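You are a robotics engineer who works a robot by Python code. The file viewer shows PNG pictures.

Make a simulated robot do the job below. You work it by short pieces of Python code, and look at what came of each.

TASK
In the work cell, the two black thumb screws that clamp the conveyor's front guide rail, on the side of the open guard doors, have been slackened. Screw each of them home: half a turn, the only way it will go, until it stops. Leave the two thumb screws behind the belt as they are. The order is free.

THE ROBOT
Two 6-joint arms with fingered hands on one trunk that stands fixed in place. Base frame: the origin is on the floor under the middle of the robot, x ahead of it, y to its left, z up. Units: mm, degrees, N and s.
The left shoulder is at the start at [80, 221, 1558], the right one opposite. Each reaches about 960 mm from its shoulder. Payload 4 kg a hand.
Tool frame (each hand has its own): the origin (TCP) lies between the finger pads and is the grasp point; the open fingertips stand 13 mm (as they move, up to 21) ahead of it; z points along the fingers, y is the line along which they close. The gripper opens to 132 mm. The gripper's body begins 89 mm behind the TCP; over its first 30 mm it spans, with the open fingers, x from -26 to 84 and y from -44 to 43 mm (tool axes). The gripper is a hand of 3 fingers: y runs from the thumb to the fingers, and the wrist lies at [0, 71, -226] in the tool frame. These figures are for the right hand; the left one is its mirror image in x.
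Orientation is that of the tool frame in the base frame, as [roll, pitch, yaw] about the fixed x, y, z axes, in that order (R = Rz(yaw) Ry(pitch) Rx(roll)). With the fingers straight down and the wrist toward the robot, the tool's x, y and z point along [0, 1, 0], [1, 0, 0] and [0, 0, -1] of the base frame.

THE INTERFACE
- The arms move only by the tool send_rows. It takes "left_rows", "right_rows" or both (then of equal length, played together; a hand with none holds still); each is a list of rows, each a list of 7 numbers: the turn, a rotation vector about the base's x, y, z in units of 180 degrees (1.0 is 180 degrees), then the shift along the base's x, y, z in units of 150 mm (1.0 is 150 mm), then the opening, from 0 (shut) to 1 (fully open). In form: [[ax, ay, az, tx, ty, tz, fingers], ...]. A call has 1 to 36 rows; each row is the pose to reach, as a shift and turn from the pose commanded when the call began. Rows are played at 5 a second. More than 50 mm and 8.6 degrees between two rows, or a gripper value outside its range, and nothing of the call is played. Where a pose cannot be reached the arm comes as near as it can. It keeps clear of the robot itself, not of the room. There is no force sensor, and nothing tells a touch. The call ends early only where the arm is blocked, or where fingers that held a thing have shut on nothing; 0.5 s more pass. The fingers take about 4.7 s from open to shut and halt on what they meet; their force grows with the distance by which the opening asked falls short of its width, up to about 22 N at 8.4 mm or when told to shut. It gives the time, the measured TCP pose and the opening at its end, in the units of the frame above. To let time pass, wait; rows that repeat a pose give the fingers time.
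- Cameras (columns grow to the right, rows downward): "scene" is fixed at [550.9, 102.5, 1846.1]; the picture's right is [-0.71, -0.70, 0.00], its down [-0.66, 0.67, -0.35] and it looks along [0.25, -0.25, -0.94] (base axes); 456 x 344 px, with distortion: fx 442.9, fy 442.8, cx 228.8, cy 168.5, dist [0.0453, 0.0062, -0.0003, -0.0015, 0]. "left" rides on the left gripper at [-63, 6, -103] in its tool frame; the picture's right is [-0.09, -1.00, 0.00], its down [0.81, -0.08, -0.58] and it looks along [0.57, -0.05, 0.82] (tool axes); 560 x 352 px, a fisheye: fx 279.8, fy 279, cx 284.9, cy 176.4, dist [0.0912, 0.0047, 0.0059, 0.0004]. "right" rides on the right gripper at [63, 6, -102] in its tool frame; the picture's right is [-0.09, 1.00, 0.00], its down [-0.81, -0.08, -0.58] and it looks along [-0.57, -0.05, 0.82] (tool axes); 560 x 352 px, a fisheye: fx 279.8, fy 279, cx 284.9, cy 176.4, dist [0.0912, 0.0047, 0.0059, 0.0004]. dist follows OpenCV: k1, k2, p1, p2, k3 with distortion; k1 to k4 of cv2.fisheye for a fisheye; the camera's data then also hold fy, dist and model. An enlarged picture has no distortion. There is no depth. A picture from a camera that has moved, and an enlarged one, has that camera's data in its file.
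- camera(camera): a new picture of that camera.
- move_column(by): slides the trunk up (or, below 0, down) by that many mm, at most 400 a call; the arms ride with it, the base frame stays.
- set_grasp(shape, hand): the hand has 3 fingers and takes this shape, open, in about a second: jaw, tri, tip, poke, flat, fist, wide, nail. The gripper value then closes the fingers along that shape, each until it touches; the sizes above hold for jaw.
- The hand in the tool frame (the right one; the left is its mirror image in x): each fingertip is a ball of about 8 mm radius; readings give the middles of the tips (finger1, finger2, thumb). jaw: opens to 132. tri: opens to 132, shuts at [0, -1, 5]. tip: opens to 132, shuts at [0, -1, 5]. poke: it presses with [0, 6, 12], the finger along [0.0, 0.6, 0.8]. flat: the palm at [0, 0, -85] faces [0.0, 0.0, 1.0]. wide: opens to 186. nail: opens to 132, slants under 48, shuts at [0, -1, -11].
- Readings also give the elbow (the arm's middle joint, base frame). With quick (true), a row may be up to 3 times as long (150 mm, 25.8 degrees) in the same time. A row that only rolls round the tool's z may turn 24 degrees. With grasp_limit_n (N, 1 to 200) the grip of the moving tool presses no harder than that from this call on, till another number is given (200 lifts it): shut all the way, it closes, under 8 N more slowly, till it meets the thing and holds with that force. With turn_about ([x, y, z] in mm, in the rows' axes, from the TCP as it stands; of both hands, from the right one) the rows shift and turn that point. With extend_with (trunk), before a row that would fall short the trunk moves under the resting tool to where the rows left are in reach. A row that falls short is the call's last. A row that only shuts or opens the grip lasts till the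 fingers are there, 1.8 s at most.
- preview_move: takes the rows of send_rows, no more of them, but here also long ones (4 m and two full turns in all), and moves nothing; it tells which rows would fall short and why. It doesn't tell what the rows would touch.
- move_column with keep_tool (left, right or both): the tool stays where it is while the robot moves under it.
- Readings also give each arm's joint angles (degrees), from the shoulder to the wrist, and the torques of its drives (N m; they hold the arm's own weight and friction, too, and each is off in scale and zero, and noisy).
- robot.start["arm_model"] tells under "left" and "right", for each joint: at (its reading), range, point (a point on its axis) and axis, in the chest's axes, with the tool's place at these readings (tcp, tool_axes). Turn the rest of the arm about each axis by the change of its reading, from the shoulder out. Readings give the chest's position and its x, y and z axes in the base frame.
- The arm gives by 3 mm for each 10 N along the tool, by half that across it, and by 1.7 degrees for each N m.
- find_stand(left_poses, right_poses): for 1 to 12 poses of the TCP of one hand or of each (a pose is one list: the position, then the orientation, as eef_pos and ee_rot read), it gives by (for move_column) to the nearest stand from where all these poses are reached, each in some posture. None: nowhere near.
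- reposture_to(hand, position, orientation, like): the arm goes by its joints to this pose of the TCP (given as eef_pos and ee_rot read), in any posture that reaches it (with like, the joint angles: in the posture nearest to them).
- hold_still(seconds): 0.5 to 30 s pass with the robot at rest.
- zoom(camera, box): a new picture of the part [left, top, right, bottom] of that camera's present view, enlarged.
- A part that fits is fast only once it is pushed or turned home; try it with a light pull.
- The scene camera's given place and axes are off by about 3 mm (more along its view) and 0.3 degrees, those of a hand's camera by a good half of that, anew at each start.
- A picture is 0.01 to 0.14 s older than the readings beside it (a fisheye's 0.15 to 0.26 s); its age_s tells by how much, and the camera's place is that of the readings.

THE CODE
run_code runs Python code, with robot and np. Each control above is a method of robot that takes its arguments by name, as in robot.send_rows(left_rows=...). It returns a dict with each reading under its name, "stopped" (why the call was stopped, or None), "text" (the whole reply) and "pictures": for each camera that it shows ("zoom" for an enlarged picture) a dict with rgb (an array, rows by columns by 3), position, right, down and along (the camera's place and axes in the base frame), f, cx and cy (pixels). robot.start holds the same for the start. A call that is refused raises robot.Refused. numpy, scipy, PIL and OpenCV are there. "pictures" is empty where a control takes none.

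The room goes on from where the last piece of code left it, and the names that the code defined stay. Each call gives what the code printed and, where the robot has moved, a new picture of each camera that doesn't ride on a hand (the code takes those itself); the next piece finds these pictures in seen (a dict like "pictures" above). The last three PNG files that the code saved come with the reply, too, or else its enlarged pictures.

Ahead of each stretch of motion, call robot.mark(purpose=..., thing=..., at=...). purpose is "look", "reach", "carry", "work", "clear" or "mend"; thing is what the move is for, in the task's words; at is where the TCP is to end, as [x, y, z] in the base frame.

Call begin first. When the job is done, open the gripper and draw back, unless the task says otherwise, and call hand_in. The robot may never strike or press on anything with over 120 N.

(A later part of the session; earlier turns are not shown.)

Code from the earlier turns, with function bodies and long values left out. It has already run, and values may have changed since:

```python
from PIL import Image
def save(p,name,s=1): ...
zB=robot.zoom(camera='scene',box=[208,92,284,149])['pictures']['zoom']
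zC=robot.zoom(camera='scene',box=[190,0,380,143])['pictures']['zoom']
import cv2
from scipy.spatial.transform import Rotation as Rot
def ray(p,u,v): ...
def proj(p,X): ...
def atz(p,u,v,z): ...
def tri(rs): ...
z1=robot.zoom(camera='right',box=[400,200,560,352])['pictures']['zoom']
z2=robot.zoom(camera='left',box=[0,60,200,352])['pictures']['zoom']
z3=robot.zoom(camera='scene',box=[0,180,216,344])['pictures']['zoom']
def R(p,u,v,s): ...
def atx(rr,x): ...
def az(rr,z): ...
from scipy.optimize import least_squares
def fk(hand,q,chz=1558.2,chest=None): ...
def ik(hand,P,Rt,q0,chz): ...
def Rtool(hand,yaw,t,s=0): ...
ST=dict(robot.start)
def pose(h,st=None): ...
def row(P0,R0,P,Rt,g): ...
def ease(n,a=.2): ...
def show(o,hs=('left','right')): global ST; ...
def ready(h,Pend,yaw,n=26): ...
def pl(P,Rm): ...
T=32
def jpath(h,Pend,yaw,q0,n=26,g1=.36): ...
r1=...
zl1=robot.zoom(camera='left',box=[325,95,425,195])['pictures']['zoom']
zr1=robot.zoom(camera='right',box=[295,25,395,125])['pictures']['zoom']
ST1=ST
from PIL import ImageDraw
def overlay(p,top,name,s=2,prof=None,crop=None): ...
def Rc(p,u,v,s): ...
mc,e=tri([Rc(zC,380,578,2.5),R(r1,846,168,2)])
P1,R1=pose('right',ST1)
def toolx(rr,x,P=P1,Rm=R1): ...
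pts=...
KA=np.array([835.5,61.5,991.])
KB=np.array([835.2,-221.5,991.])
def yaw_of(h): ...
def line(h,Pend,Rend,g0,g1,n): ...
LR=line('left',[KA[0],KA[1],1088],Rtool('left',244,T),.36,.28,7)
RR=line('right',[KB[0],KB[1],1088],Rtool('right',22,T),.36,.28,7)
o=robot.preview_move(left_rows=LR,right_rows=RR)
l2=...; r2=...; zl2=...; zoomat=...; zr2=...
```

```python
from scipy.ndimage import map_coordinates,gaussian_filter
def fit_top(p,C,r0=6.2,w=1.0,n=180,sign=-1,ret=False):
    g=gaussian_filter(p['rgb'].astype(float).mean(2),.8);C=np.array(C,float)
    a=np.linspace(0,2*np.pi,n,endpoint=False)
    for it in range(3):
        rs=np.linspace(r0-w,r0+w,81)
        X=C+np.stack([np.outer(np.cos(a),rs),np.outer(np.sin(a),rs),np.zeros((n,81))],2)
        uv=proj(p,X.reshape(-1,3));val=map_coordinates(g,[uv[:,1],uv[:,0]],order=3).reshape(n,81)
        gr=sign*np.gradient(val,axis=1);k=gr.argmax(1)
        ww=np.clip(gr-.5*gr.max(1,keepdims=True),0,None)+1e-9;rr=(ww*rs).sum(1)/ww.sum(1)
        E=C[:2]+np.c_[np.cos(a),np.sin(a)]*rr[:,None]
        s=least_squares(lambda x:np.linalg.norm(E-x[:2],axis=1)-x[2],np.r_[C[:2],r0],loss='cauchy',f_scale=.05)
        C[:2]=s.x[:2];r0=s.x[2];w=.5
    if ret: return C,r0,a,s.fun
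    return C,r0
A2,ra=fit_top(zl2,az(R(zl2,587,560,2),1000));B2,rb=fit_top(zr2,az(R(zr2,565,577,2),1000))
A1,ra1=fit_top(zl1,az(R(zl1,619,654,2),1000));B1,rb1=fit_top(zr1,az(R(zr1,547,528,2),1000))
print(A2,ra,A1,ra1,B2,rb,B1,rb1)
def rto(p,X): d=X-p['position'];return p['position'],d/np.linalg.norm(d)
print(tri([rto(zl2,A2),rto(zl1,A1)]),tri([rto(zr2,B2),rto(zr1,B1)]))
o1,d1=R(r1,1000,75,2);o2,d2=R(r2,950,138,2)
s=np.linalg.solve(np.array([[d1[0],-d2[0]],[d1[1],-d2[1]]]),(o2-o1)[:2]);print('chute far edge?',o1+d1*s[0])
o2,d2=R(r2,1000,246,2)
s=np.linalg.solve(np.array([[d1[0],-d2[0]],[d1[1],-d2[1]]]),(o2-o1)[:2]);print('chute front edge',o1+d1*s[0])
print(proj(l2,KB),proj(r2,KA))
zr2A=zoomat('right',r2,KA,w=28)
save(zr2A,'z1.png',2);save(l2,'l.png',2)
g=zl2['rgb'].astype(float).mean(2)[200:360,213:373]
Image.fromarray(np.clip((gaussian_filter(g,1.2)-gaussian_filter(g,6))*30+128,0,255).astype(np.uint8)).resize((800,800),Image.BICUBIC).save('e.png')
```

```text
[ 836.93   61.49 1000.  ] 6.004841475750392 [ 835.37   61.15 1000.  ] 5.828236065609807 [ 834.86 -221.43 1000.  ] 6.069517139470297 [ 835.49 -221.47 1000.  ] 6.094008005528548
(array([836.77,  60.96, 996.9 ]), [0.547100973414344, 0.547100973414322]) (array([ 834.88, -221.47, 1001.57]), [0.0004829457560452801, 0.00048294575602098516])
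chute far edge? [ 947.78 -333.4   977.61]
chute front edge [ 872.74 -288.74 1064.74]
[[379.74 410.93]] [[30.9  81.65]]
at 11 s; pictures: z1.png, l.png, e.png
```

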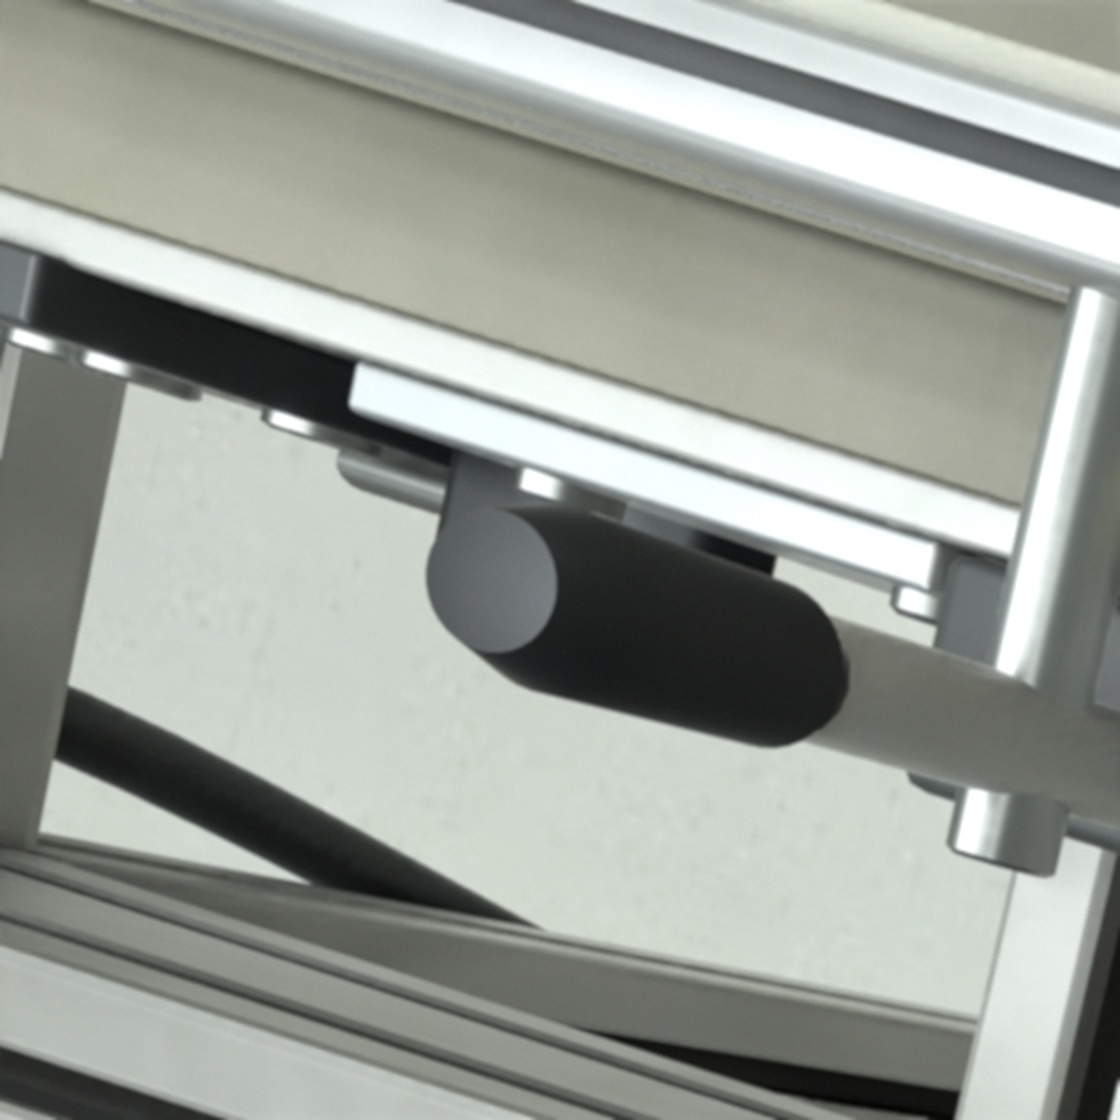

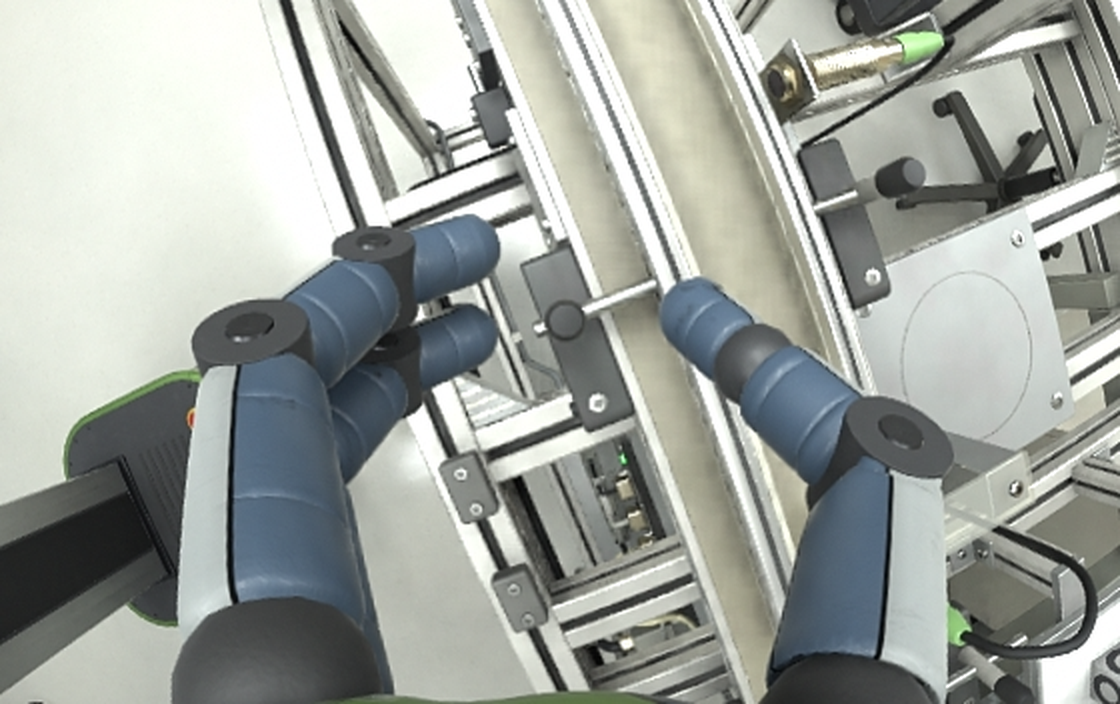

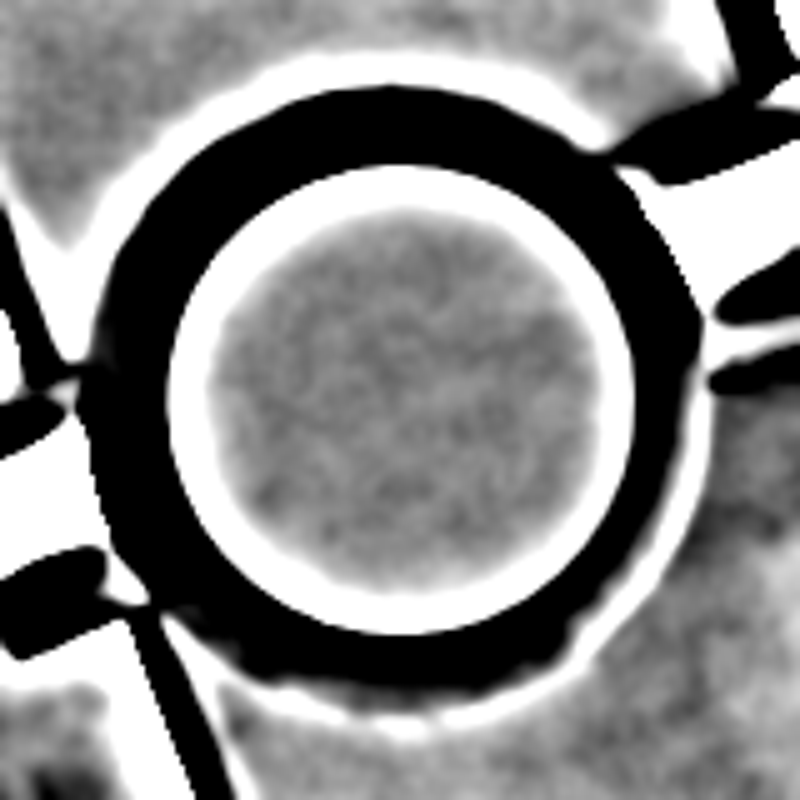

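```python
print('A side',tri([R(zr2A,493,581,2),rto(zl2,A2)]))
At=az(R(zr2A,493,581,2),1000)
PROF=[(0,6.0),(-5,8.1),(-19,7.5),(-20,7.2),(-28,6.3)]
overlay(zr2A,At,'o1.png',2,crop=(380,440,1120,900))
def tips_overlay(h,p,name,s=2,tips=None):
    P,Rm=pose(h);im=Image.fromarray(p['rgb'].astype(np.uint8));im=im.resize((im.width*s,im.height*s),Image.LANCZOS);d=ImageDraw.Draw(im)
    a=np.linspace(0,2*np.pi,80)
    for t in tips if tips is not None else ST[h+'_fingertips']:
        c=P+Rm@np.array(t);v=c-p['position'];v/=np.linalg.norm(v);e1=np.cross(v,[1,0,0]);e1/=np.linalg.norm(e1);e2=np.cross(v,e1)
        uv=(proj(p,c+8*(np.outer(np.cos(a),e1)+np.outer(np.sin(a),e2)))+.5)*s-.5
        d.line([tuple(x) for x in uv],fill=(255,0,0))
    im.save(name)
o=robot.zoom(camera='left',box=[200,80,370,250]);print(o.keys());tips_overlay('left',o['pictures']['zoom'],'t1.png')
tips_overlay('right',robot.zoom(camera='right',box=[200,80,370,250])['pictures']['zoom'],'t2.png')
```

```text
A side (array([ 835.49,   61.45, 1001.  ]), [1.3989412191866104, 1.3989412191866266])
dict_keys(['stopped', 'text', '3.12 times; it has an f, cx and cy of its own', 'pictures'])
at 11 s; pictures: o1.png, t1.png, t2.png
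```

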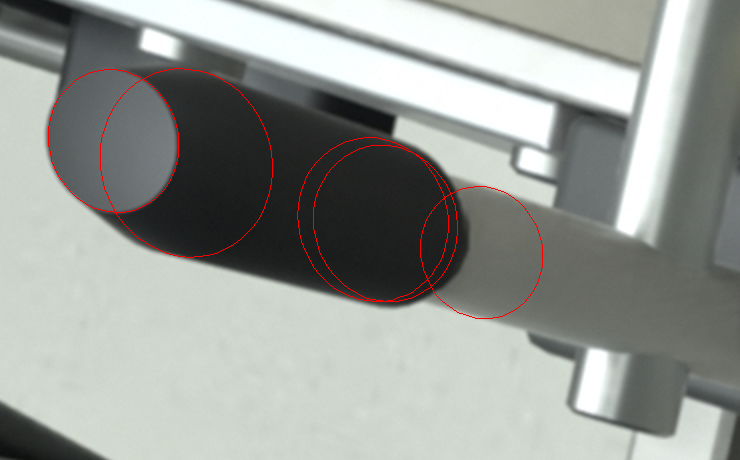

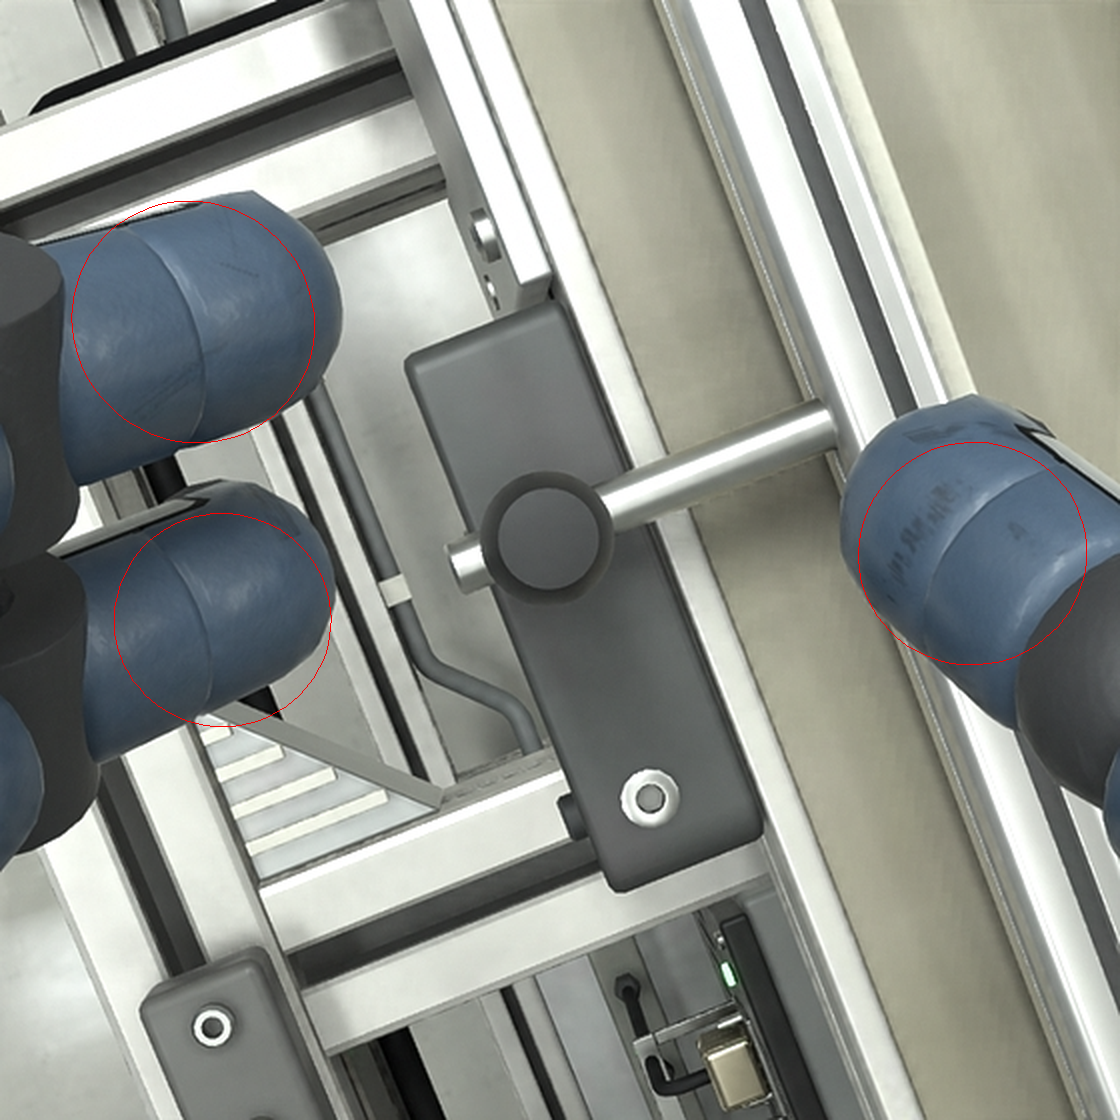

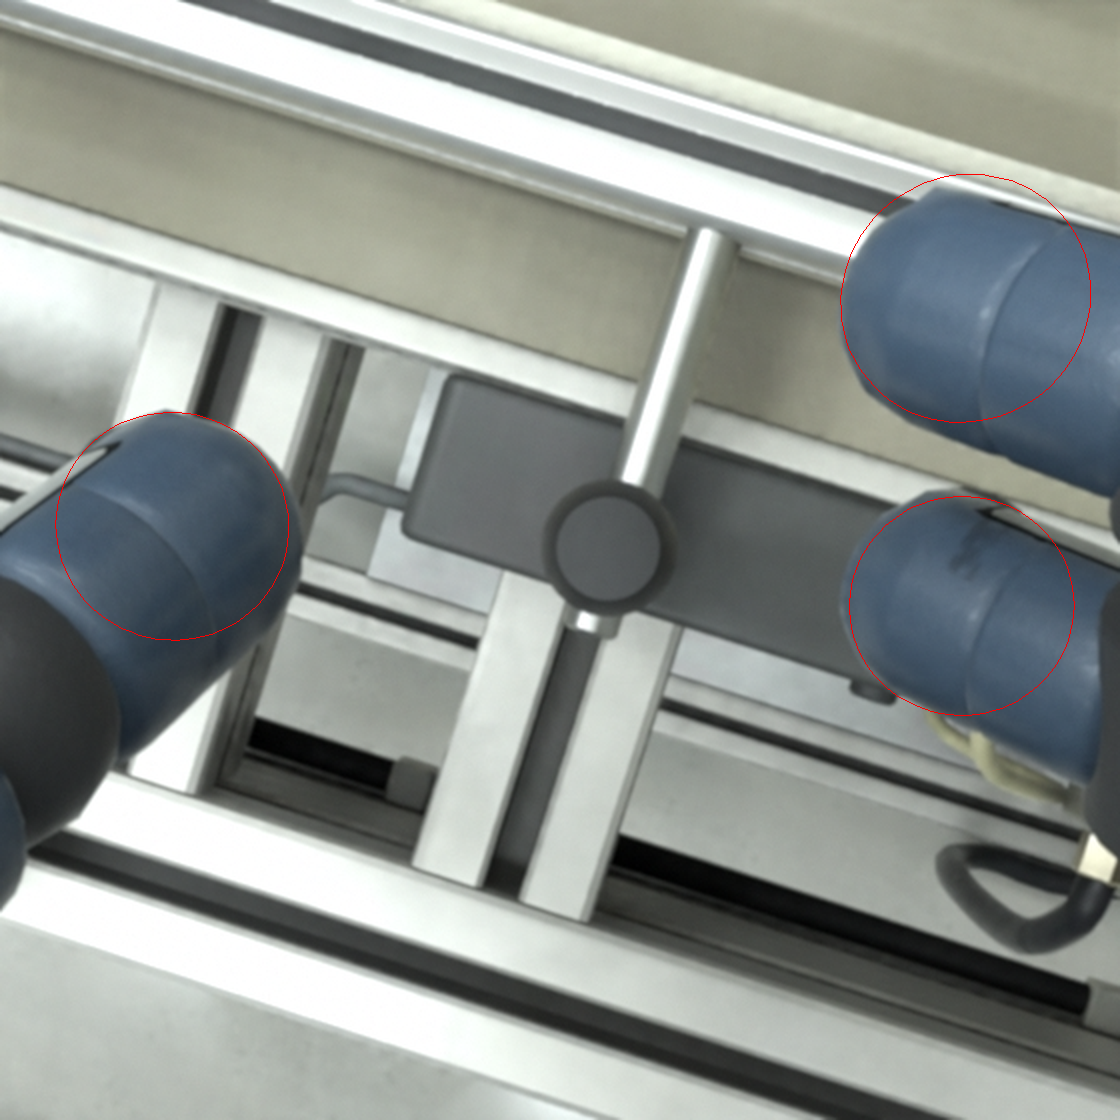

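```python
robot.mark(purpose='reach',thing='the two front thumb screws',at=[835,62,994])
show(robot.move_column(by=-94));ST3=ST
def avg(h,box,n=8):
    ps=[robot.zoom(camera=h,box=box)['pictures']['zoom'] for i in range(n)]
    p=dict(ps[-1]);p['rgb']=np.mean([q['rgb'].astype(float) for q in ps],0);p['all']=[q['rgb'] for q in ps];return p
def look(h,K,n=8,w=47):
    full=robot.camera(camera=h)['pictures'][h]
    u,v=proj(full,np.r_[K[:2],1000])[0]
    return full,avg(h,[int(u-w),int(v-w),int(u-w)+2*w,int(v-w)+2*w],n)
l3,zl3=look('left',KA);r3,zr3=look('right',KB)
print(np.std(zl3['all'][0].astype(float)-zl3['all'][1]))
print(fit_top(zl3,A2,6.0,1.5),fit_top(zr3,B2,6.0,1.5))
save(zl3,'z1.png',2);save(zr3,'z2.png',2)
```

```text
t 13.2 stopped None chest [5.6, -1.2, 1298.4]
left
  eef_pos=[835.8, 61.9, 994.3]
  ee_rot=[-179.9, 31.8, -116.2]
  grip_width=38.2
  fingertips=[[-11.5, 26.7, 5.4], [12.4, 25.1, 5.0], [0.4, -28.8, 3.3]]
  joint angles=[-20.1, 57.4, 0.0, 48.7, -22.3, -61.4, 164.7]
  joint torques=[0.86, 24.01, -0.98, 6.82, -0.42, 0.12, -0.43]
right
  eef_pos=[836.6, -220.9, 994.0]
  ee_rot=[-179.9, -31.8, 22.1]
  grip_width=39.7
  fingertips=[[11.9, 26.5, 5.6], [-11.9, 27.0, 4.7], [0.5, -28.5, 4.1]]
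  joint angles=[9.3, 58.0, 0.0, 47.9, 50.4, -99.7, 58.5]
  joint torques=[-0.47, 23.67, 0.25, 5.28, 0.6, 0.39, -0.29]
3.246680179369311
(array([ 835.52,   61.27, 1000.  ]), np.float64(5.937511693203563)) (array([ 834.45, -222.29, 1000.  ]), np.float64(6.148906759528343))
at 13 s; pictures: scene, z1.png, z2.png
```

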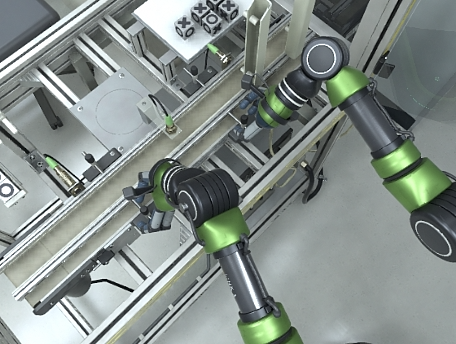

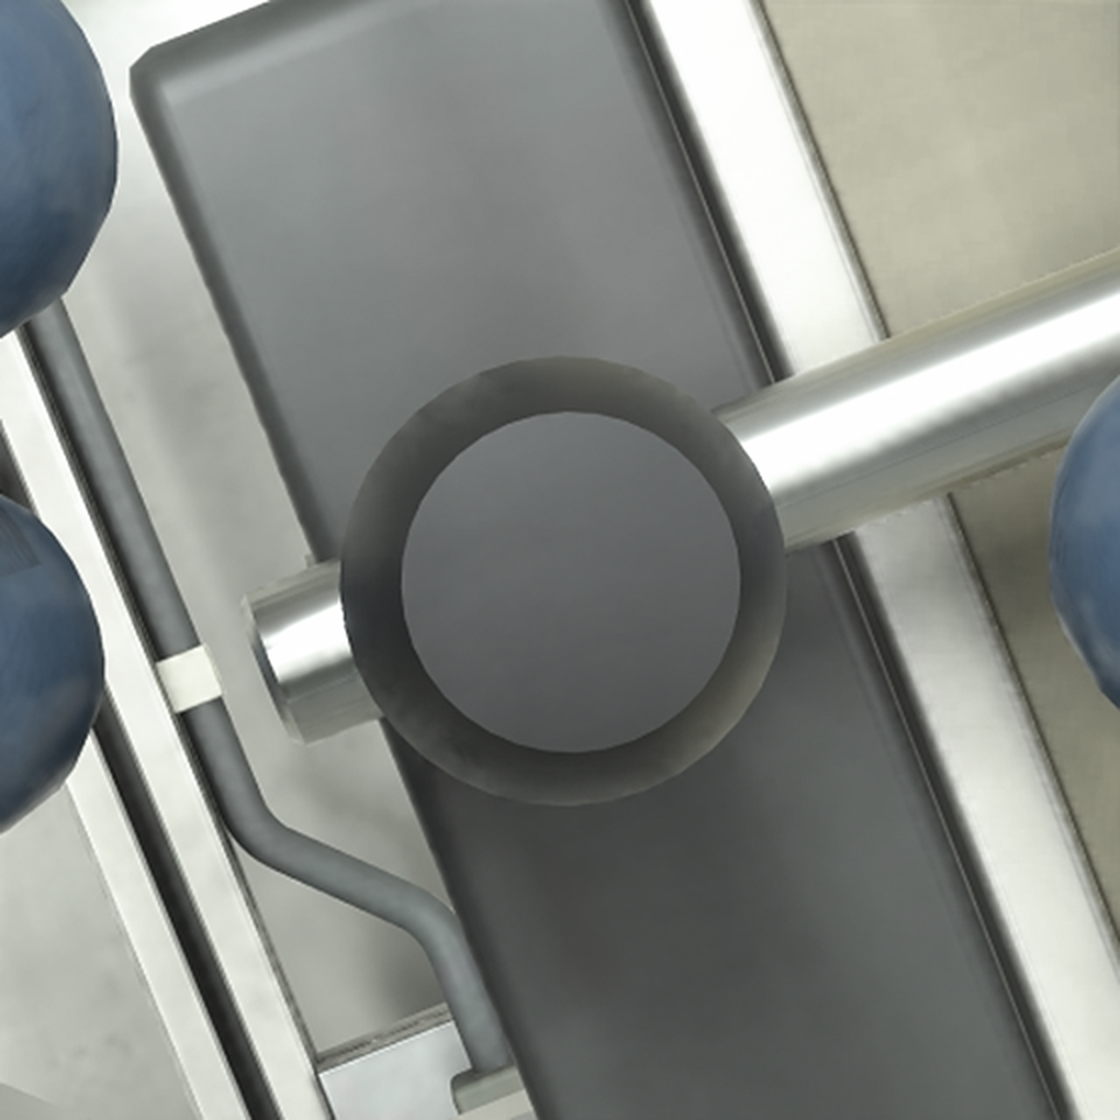

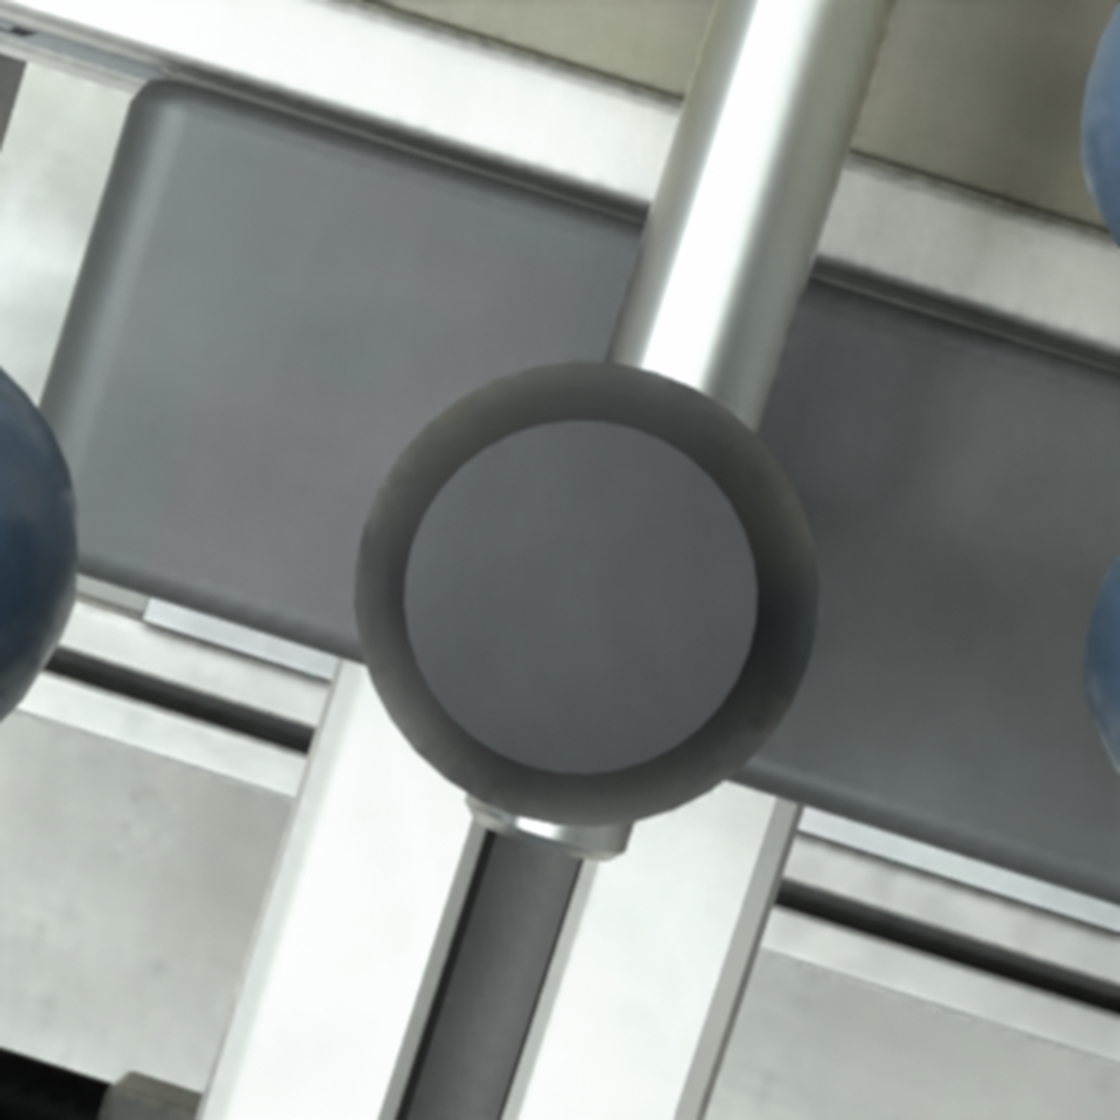

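```python
import time
t0=time.time()
l3,zl3=look('left',KA,n=24);r3,zr3=look('right',KB,n=24);print(time.time()-t0)
def rect(p,C,r,half=9,res=.05,rgb=None):
    x=np.arange(-half,half+1e-6,res)*r/6;U,V=np.meshgrid(x,x)   # picture: up=+x, left=+y
    X=C+np.stack([-V,-U,0*U],2);uv=proj(p,X.reshape(-1,3));im=p['rgb'] if rgb is None else rgb
    return np.stack([map_coordinates(im[...,c].astype(float),[uv[:,1],uv[:,0]],order=1).reshape(U.shape) for c in range(3)],2),U*6/r,V*6/r
def tex(p,C,r,rgb=None,deg=3,sig=3):
    im,U,V=rect(p,C,r,6.2,rgb=rgb);g=im.mean(2);m=np.hypot(U,V)<5.5
    A=np.stack([(U/6)**i*(V/6)**j for i in range(deg+1) for j in range(deg+1-i)],2)
    res=(g-A@np.linalg.lstsq(A[m],g[m],rcond=None)[0])*m
    return gaussian_filter(res,sig)/np.maximum(gaussian_filter(m*1.,sig),.3)*m
out=[]
for p,K in ((zl3,A2),(zr3,B2)):
    C,r_,a,res=fit_top(p,K,6.0,1.5,n=720,ret=True)
    F=np.fft.rfft(res)/360;k=np.argsort(-abs(F))[:8];print(C,r_,[(int(i),round(abs(F[i])*1000,1),round(np.degrees(-np.angle(F[i]))/max(i,1),1)) for i in k])
    t1=tex(p,C,r_,np.mean(p['all'][:12],0));t2=tex(p,C,r_,np.mean(p['all'][12:],0));print(t1.std(),np.corrcoef(t1.ravel(),t2.ravel())[0,1])
    out.append(np.hstack([t1,t2]))
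Image.fromarray(np.clip(np.vstack(out)*120+128,0,255).astype(np.uint8)).resize((1000,1000)).save('e.png')
```

```text
14.904811143875122
[ 835.52   61.27 1000.  ] 5.937439303918288 [(36, np.float64(8.3), np.float64(-0.1)), (72, np.float64(1.3), np.float64(-0.2)), (4, np.float64(1.3), np.float64(-20.5)), (38, np.float64(0.9), np.float64(2.1)), (30, np.float64(0.9), np.float64(-2.3)), (22, np.float64(0.9), np.float64(4.0)), (27, np.float64(0.8), np.float64(3.4)), (46, np.float64(0.8), np.float64(-1.4))]
0.6123946161642846 0.9978308146492828
[ 834.45 -222.29 1000.  ] 6.14898043115614 [(36, np.float64(8.3), np.float64(0.2)), (2, np.float64(3.5), np.float64(-86.5)), (4, np.float64(2.2), np.float64(4.2)), (6, np.float64(1.4), np.float64(-11.1)), (5, np.float64(1.2), np.float64(-33.8)), (72, np.float64(1.2), np.float64(0.3)), (8, np.float64(1.0), np.float64(18.3)), (9, np.float64(0.8), np.float64(1.2))]
0.6394696689313594 0.9982951608397973
at 13 s; pictures: e.png
```

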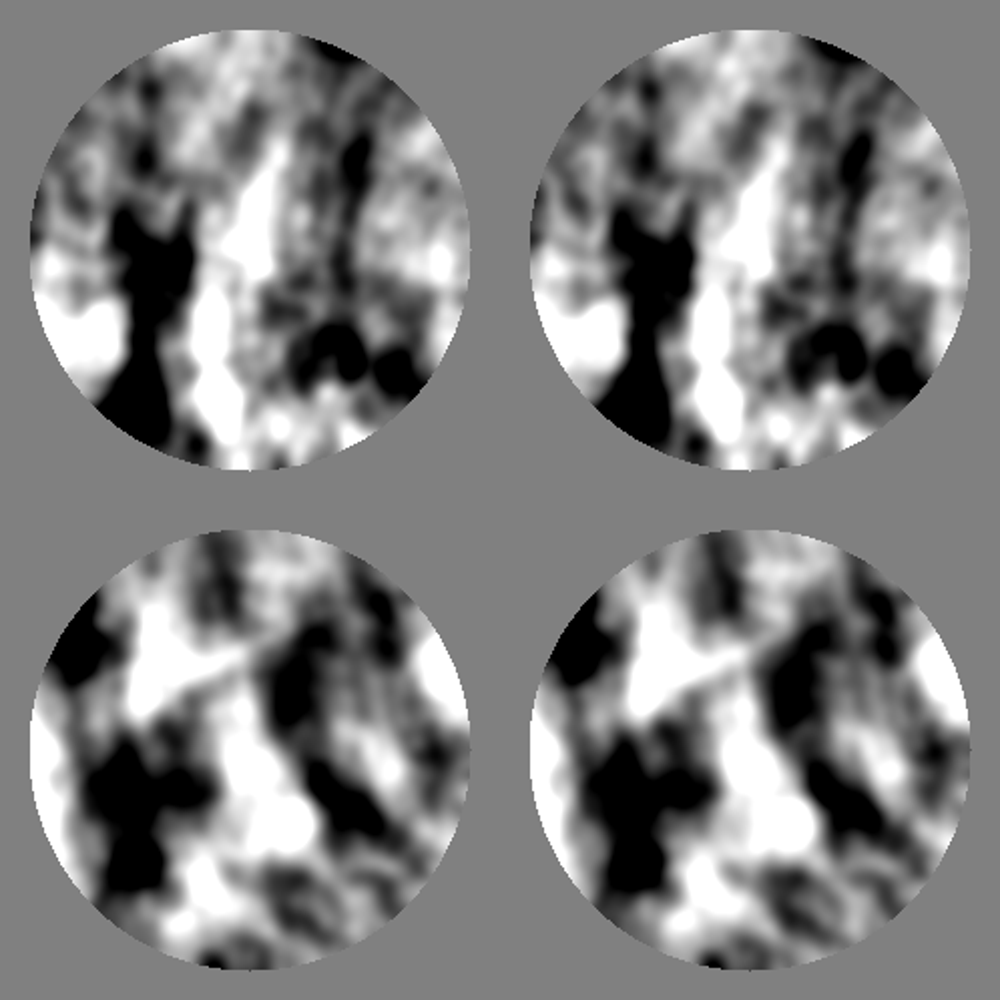

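```python
REF={}
def knob(h,p):
    P,Rm=pose(h)
    C,r_=fit_top(p,np.r_[(KA if h=='left' else KB)[:2],1000],6.0,1.8)
    fw=Rm[:,2]*[1,1,0];fw/=np.linalg.norm(fw)
    return C-fw*(1.2 if h=='left' else -.3),C,r_
AX={};SH={}
for h,p in (('left',zl3),('right',zr3)):
    Kc,C,r_=knob(h,p);REF[h]=tex(p,C,r_);P,Rm=pose(h)
    sh=Kc-(P+Rm@[0,1.4,4.7]);sh[2]=993.2-P[2];AX[h]=Kc;SH[h]=sh;print(h,Kc,sh)
def turn_rows(h,axis,angs,gs,shift=np.zeros(3),ss=None):
    P0,R0=pose(h);rows=[]
    for i,(a,g) in enumerate(zip(angs,gs)):
        Rz=Rot.from_euler('z',a,degrees=True).as_matrix()
        rows.append(row(P0,R0,axis+Rz@(P0+shift*(1 if ss is None else ss[i])-axis),Rz@R0,g))
    return rows
angs=[0,2,4,6,0,-30,-60,-90,-96,-98,-100,-102,-104,-106]
print(robot.preview_move(**{h+'_rows':turn_rows(h,AX[h],angs,[.28]*20,SH[h]) for h in AX})['text'])
robot.mark(purpose='reach',thing='the two front thumb screws',at=[float(v) for v in pose('left')[0]+SH['left']])
show(robot.send_rows(grasp_limit_n=16,**{h+'_rows':turn_rows(h,AX[h],[0]*3,[.24,.2,0],SH[h],[.6,1,1]) for h in AX}))
def angle(h,p):
    C,r_,a,res=fit_top(p,np.r_[AX[h][:2],1000],6.0,2.0,n=720,ret=True)
    F=np.fft.rfft(res)[36]/360
    t=tex(p,C,r_);t=t-gaussian_filter(t,20);ref=REF[h]-gaussian_filter(REF[h],20);c=(t.shape[0]-1)/2;sc=[]
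    A=np.arange(-270,90,1.)
    for an in A:
        rr=cv2.warpAffine(ref,cv2.getRotationMatrix2D((c,c),an,1),t.shape);sc.append(np.corrcoef(rr.ravel(),t.ravel())[0,1])
    k=int(np.argmax(sc));P,Rm=pose(h)
    print(h,'knob',C,round(r_,3),'in tool',Rm.T@(C-P),'turned',A[k],'corr',round(sc[k],2),'facet',round(np.degrees(-np.angle(F))/36,1),round(abs(F)*1000,1))
    return t
def check(n=6):
    global l4,r4,zl4,zr4
    l4,zl4=look('left',KA,n=n);r4,zr4=look('right',KB,n=n)
    ts=[angle('left',zl4),angle('right',zr4)]
    Image.fromarray(np.hstack([zl4['rgb'],zr4['rgb']]).astype(np.uint8)).save('z.png')
    Image.fromarray(np.hstack([l4['rgb'],r4['rgb']]).astype(np.uint8)).save('f.png')
    Image.fromarray(np.clip(np.vstack([np.hstack([REF['left'],REF['right']]),np.hstack(ts)])*60+128,0,255).astype(np.uint8)).save('e.png')
check()
```

```text
left [ 834.99   60.19 1000.  ] [-0.66 -4.55 -1.1 ]
right [ 834.73 -222.18 1000.  ] [-4.69 -0.92 -0.8 ]
every row is in reach
left fingertips at the last pose, as now bent (base frame): [[859.0, 72.0, 994.0], [843.0, 86.0, 982.0], [814.0, 39.0, 989.0]]
right fingertips at the last pose, as now bent (base frame): [[810.0, -235.0, 995.0], [808.0, -215.0, 983.0], [864.0, -219.0, 990.0]]
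t 15.6 stopped None chest [6.3, -0.6, 1298.7]
left
  eef_pos=[836.3, 57.3, 991.9]
  ee_rot=[-179.8, 31.7, -116.2]
  grip_width=7.7
  fingertips=[[-11.7, 11.5, 4.5], [11.8, 10.4, 5.2], [-0.1, -11.9, 3.9]]
  joint angles=[-20.5, 57.6, 0.0, 48.2, -22.6, -61.2, 165.3]
  joint torques=[1.3, 24.84, -1.14, 6.5, -0.72, -0.27, -0.42]
right
  eef_pos=[831.1, -221.4, 992.7]
  ee_rot=[-179.8, -31.7, 22.1]
  grip_width=10.1
  fingertips=[[12.1, 10.2, 5.0], [-12.0, 9.5, 3.7], [-0.2, -13.3, 2.8]]
  joint angles=[9.5, 56.8, 0.0, 49.9, 50.6, -100.4, 59.1]
  joint torques=[0.36, 23.47, 0.3, 6.07, 0.47, 0.44, -0.18]
left knob [ 835.45   60.6  1000.  ] 6.348 in tool [-6.46  2.2  -5.54] turned -50.0 corr 0.1 facet 3.4 33.8
right knob [ 835.   -222.12 1000.  ] 6.134 in tool [ 6.68  2.12 -4.46] turned -9.0 corr 0.46 facet 0.0 8.8
at 16 s; pictures: scene, z.png, f.png, e.png
```

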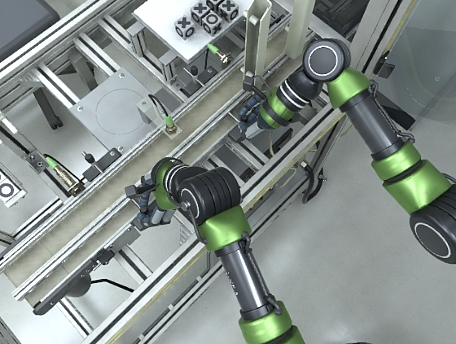

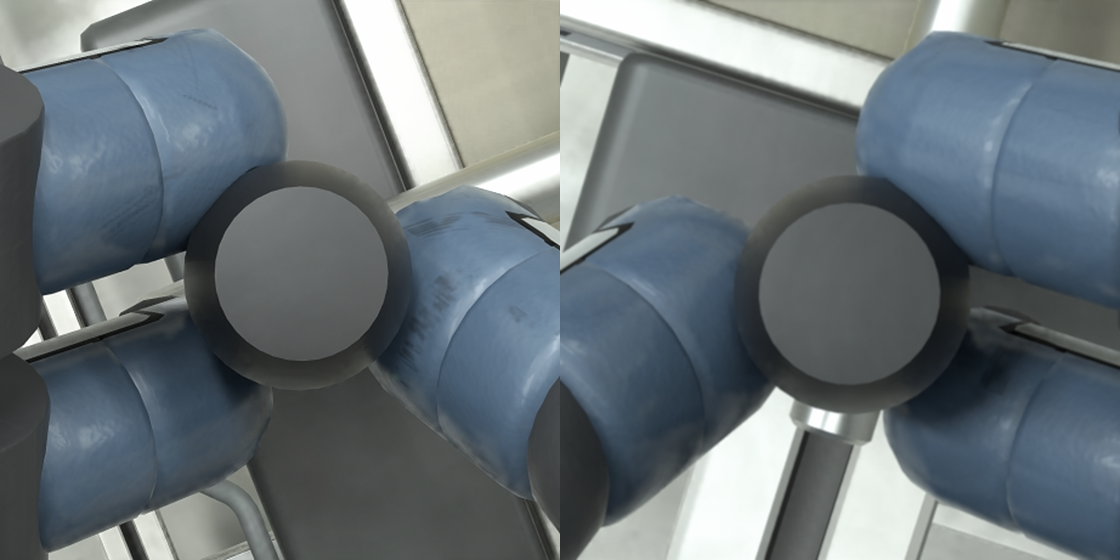

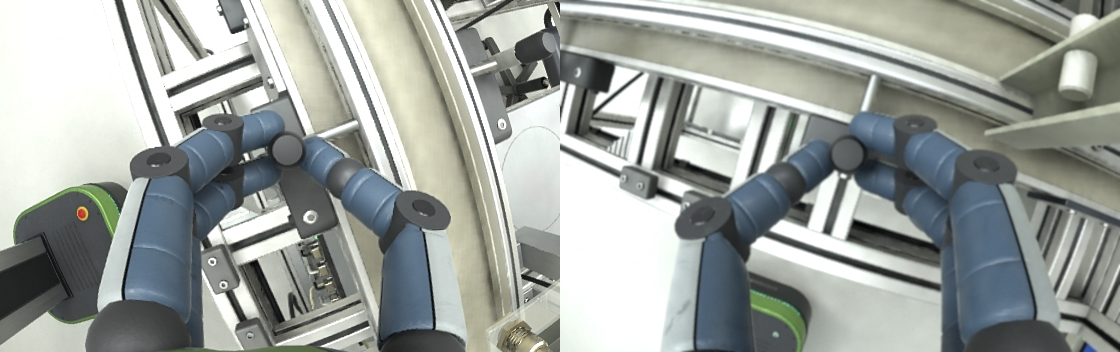

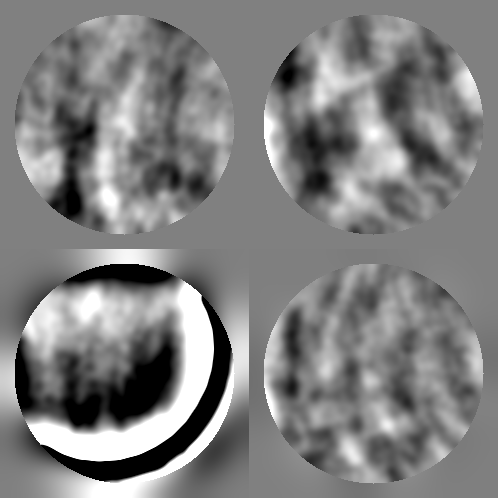

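```python
def coarse(p,K):
    g=gaussian_filter(p['rgb'].astype(float).mean(2),1.5);a=np.linspace(0,2*np.pi,36,endpoint=False);best=None
    ring=np.c_[np.cos(a),np.sin(a),0*a]
    G=np.array([[K[0]+dx,K[1]+dy,1000] for dx in np.arange(-4,4.1,.25) for dy in np.arange(-4,4.1,.25)])
    def val(r):
        uv=proj(p,(G[:,None]+r*ring).reshape(-1,3));return map_coordinates(g,[uv[:,1],uv[:,0]],order=1).reshape(len(G),-1)
    sc=np.clip(val(5.7)-val(6.45),-15,15).mean(1)
    return G[sc>=sc.max()-.05].mean(0)
def top(h,p):
    return fit_top(p,coarse(p,AX[h]),6.05,.7,n=720,ret=True)
def fine(p,C,r_,s1=2,s2=9):
    im,U,V=rect(p,C,r_,6.2);g=np.log(im.mean(2));m=np.hypot(U,V)<5.4
    A=np.stack([(U/6)**i*(V/6)**j for i in range(6) for j in range(6-i)],2)
    res=(g-A@np.linalg.lstsq(A[m],g[m],rcond=None)[0])*m
    f=lambda s:gaussian_filter(res,s)/np.maximum(gaussian_filter(m*1.,s),.2)
    return (f(s1)-f(s2))*m*100
def rotcorr(ref,t):
    c=(t.shape[0]-1)/2;A=np.arange(-270,90,1.)
    sc=np.array([np.corrcoef(cv2.warpAffine(ref,cv2.getRotationMatrix2D((c,c),an,1),t.shape).ravel(),t.ravel())[0,1] for an in A])
    k=int(sc.argmax());s2=sc.copy();s2[abs((A-A[k]+180)%360-180)<20]=-1;k2=int(s2.argmax())
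    return (float(A[k]),round(float(sc[k]),2)),(float(A[k2]),round(float(sc[k2]),2))
HIST={'left':[],'right':[]}
for h,p in (('left',zl3),('right',zr3)):
    C,r_,_,_=top(h,p);REF[h]=fine(p,C,r_);HIST[h].append(REF[h])
def angle(h,p):
    C,r_,a,res=top(h,p);F=np.fft.rfft(res)[36]/360;t=fine(p,C,r_);P,Rm=pose(h)
    print(h,'knob',C,round(r_,3),'in tool',Rm.T@(C-P),'facet',round(np.degrees(-np.angle(F))/36,1),round(abs(F)*1000,1),'\n   vs start',rotcorr(REF[h],t),'vs last',rotcorr(HIST[h][-1],t))
    HIST[h].append(t)
    return t
check(12)
```

```text
left knob [ 836.79   61.84 1000.  ] 5.999 in tool [-7.91  1.54 -4.64] facet -0.9 8.6 
   vs start ((27.0, 0.12), (-54.0, 0.11)) vs last ((27.0, 0.12), (-54.0, 0.11))
right knob [ 835.   -222.12 1000.  ] 6.134 in tool [ 6.68  2.12 -4.46] facet 0.0 8.7 
   vs start ((-10.0, 0.32), (-213.0, 0.15)) vs last ((-10.0, 0.32), (-213.0, 0.15))
at 16 s; pictures: z.png, f.png, e.png
```

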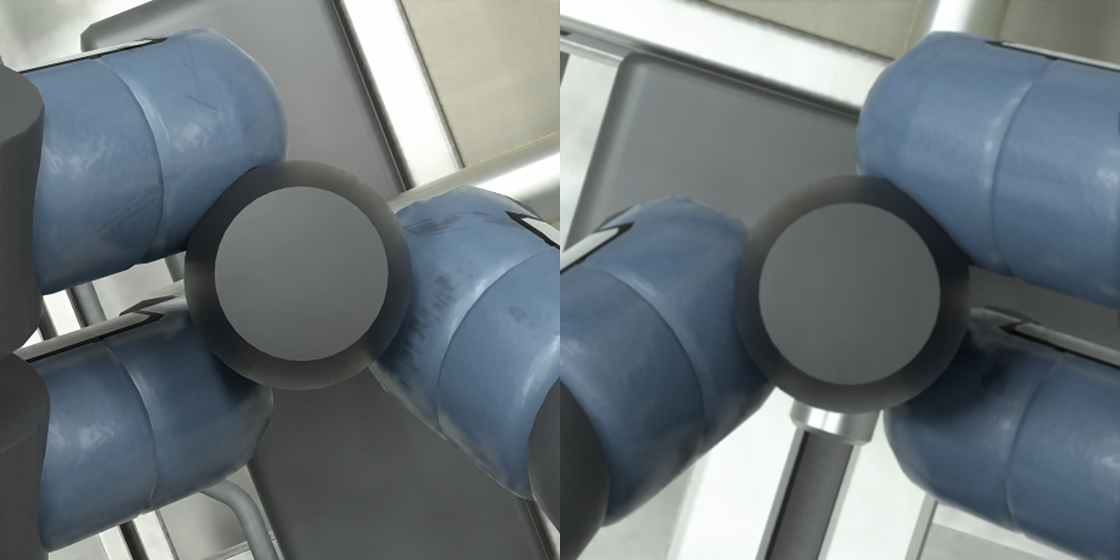

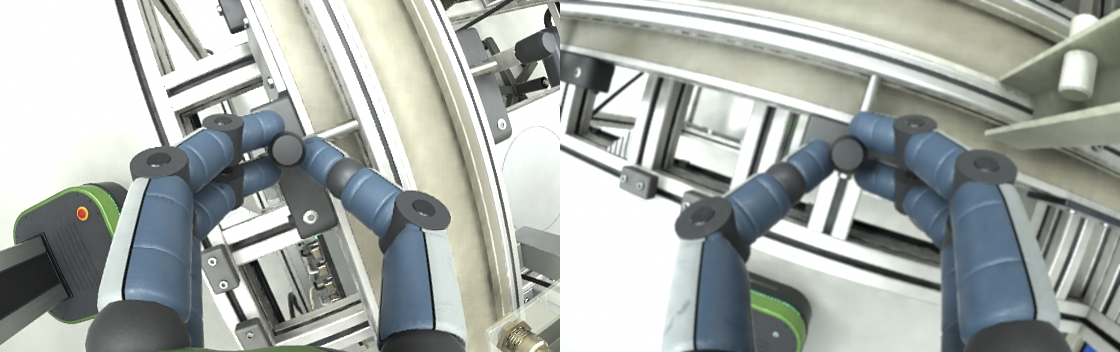

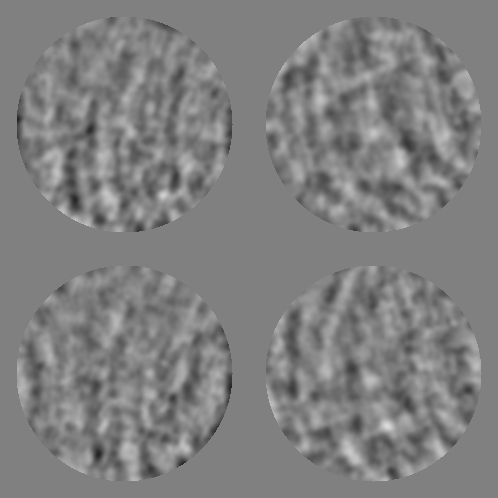

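```python
def axis(h):
    P,Rm=pose(h);return P+Rm@[0,1.5,5.2]
print(axis('left'),axis('right'))
robot.mark(purpose='work',thing='the two front thumb screws',at=[838,58,992])
angs=-25*ease(5,.25)
show(robot.send_rows(**{h+'_rows':turn_rows(h,axis(h),angs,[0]*40) for h in AX}))
check(8)
```

```text
[836.18  60.41 987.47] [ 834.19 -221.74  988.27]
t 17.3 stopped None chest [6.7, -0.6, 1298.7]
left
  eef_pos=[835.7, 57.8, 990.8]
  ee_rot=[-179.7, 31.7, -141.2]
  grip_width=7.6
  fingertips=[[-11.7, 11.5, 4.5], [11.8, 10.4, 5.2], [-0.1, -11.9, 3.9]]
  joint angles=[-16.4, 49.1, 0.0, 64.9, 2.5, -64.1, 133.3]
  joint torques=[0.82, 23.68, -0.74, 6.02, -0.41, 0.18, -0.42]
right
  eef_pos=[832.6, -220.5, 991.9]
  ee_rot=[-180.0, -32.0, -2.7]
  grip_width=9.7
  fingertips=[[12.1, 10.2, 5.0], [-13.1, 10.6, 5.0], [0.9, -11.6, 2.6]]
  joint angles=[5.8, 47.5, 0.0, 68.1, 41.7, -86.7, 83.7]
  joint torques=[0.47, 23.25, -0.03, 7.03, 0.68, 0.83, -0.3]
left knob [ 836.6    60.36 1000.  ] 5.952 in tool [-6.8   1.4  -6.62] facet 4.1 8.1 
   vs start ((-1.0, 0.31), (-235.0, 0.11)) vs last ((0.0, 0.16), (-160.0, 0.13))
right knob [ 834.16 -222.47 1000.  ] 6.214 in tool [ 5.69  1.9  -6.  ] facet -3.1 8.5 
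   vs start ((-207.0, 0.16), (16.0, 0.11)) vs last ((5.0, 0.18), (-184.0, 0.14))
at 17 s; pictures: scene, z.png, f.png, e.png
```

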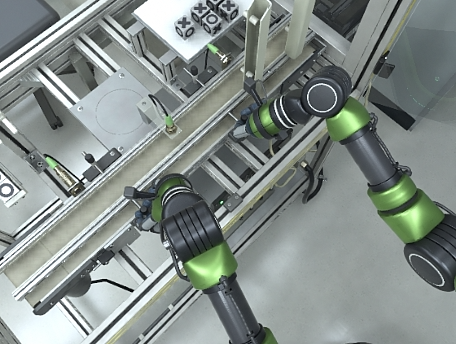

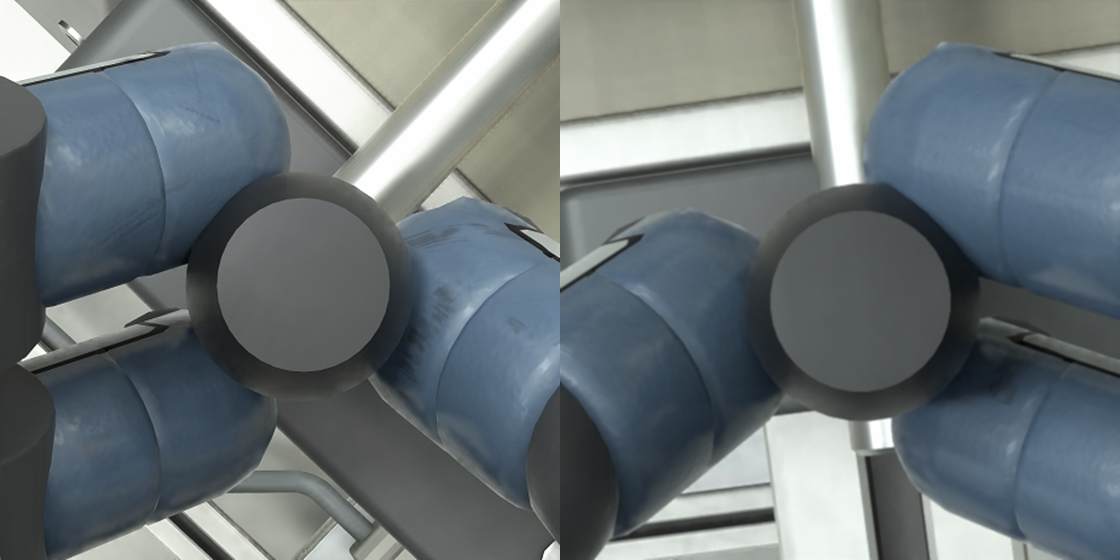

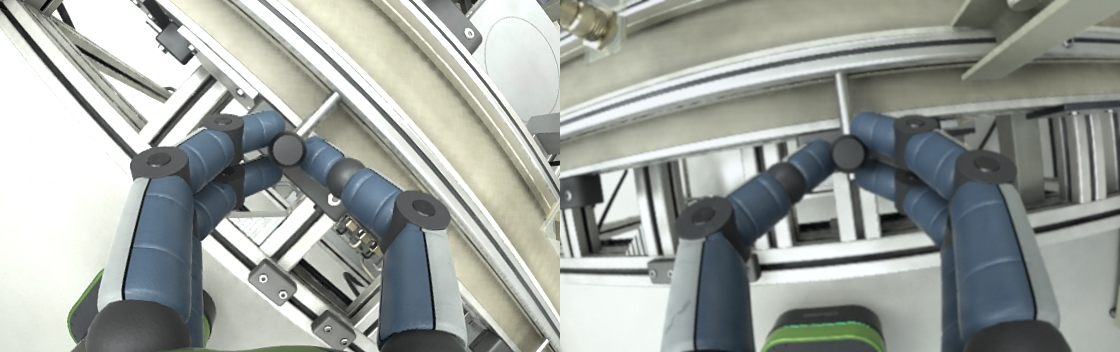

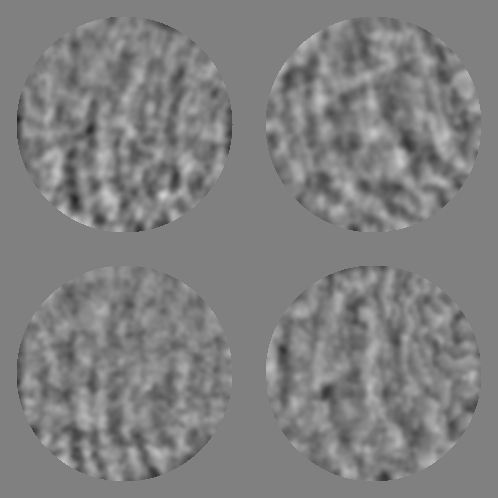

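```python
s_=ease(12,.15)
rows={h+'_rows':turn_rows(h,axis(h),-73*s_,[0]*40,np.array([0,0,1.5 if h=='left' else .8]),s_) for h in AX}
o=robot.preview_move(**rows);print(o['text'])
if 'every row' in o['text']:
    robot.mark(purpose='work',thing='the two front thumb screws',at=[833,61,992])
    show(robot.send_rows(**rows))
    check(8)
```

```text
every row is in reach
left fingertips at the last pose, as now bent (base frame): [[848.0, 63.0, 996.0], [831.0, 74.0, 983.0], [826.0, 50.0, 990.0]]
right fingertips at the last pose, as now bent (base frame): [[829.0, -234.0, 996.0], [824.0, -214.0, 983.0], [848.0, -218.0, 991.0]]
t 20.3 stopped None chest [6.5, -0.3, 1298.7]
left
  eef_pos=[832.1, 62.4, 992.5]
  ee_rot=[-179.8, 31.7, 145.8]
  grip_width=7.3
  fingertips=[[-11.7, 11.5, 4.5], [11.8, 10.4, 5.2], [-0.1, -11.9, 3.9]]
  joint angles=[-2.8, 61.2, 0.0, 41.1, 50.0, -97.5, 55.8]
  joint torques=[3.11, 29.29, -0.73, 8.01, 0.81, 0.74, -0.67]
right
  eef_pos=[835.7, -219.7, 992.4]
  ee_rot=[-179.9, -32.0, -75.7]
  grip_width=9.1
  fingertips=[[12.1, 10.2, 5.0], [-13.1, 10.6, 5.0], [0.9, -11.6, 2.6]]
  joint angles=[-8.8, 53.7, 0.0, 56.0, -22.3, -64.9, 163.7]
  joint torques=[-0.7, 25.6, -0.42, 7.19, -0.4, 0.77, -0.19]
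left knob [ 834.2    59.09 1000.  ] 5.936 in tool [-7.   -1.57 -4.49] facet 1.3 8.3 
   vs start ((-193.0, 0.09), (29.0, 0.08)) vs last ((4.0, 0.18), (-84.0, 0.1))
right knob [ 834.18 -221.19 1000.  ] 6.205 in tool [ 4.94  1.83 -5.88] facet 4.5 8.0 
   vs start ((19.0, 0.09), (-260.0, 0.08)) vs last ((2.0, 0.14), (-162.0, 0.11))
at 20 s; pictures: scene, z.png, f.png, e.png
```

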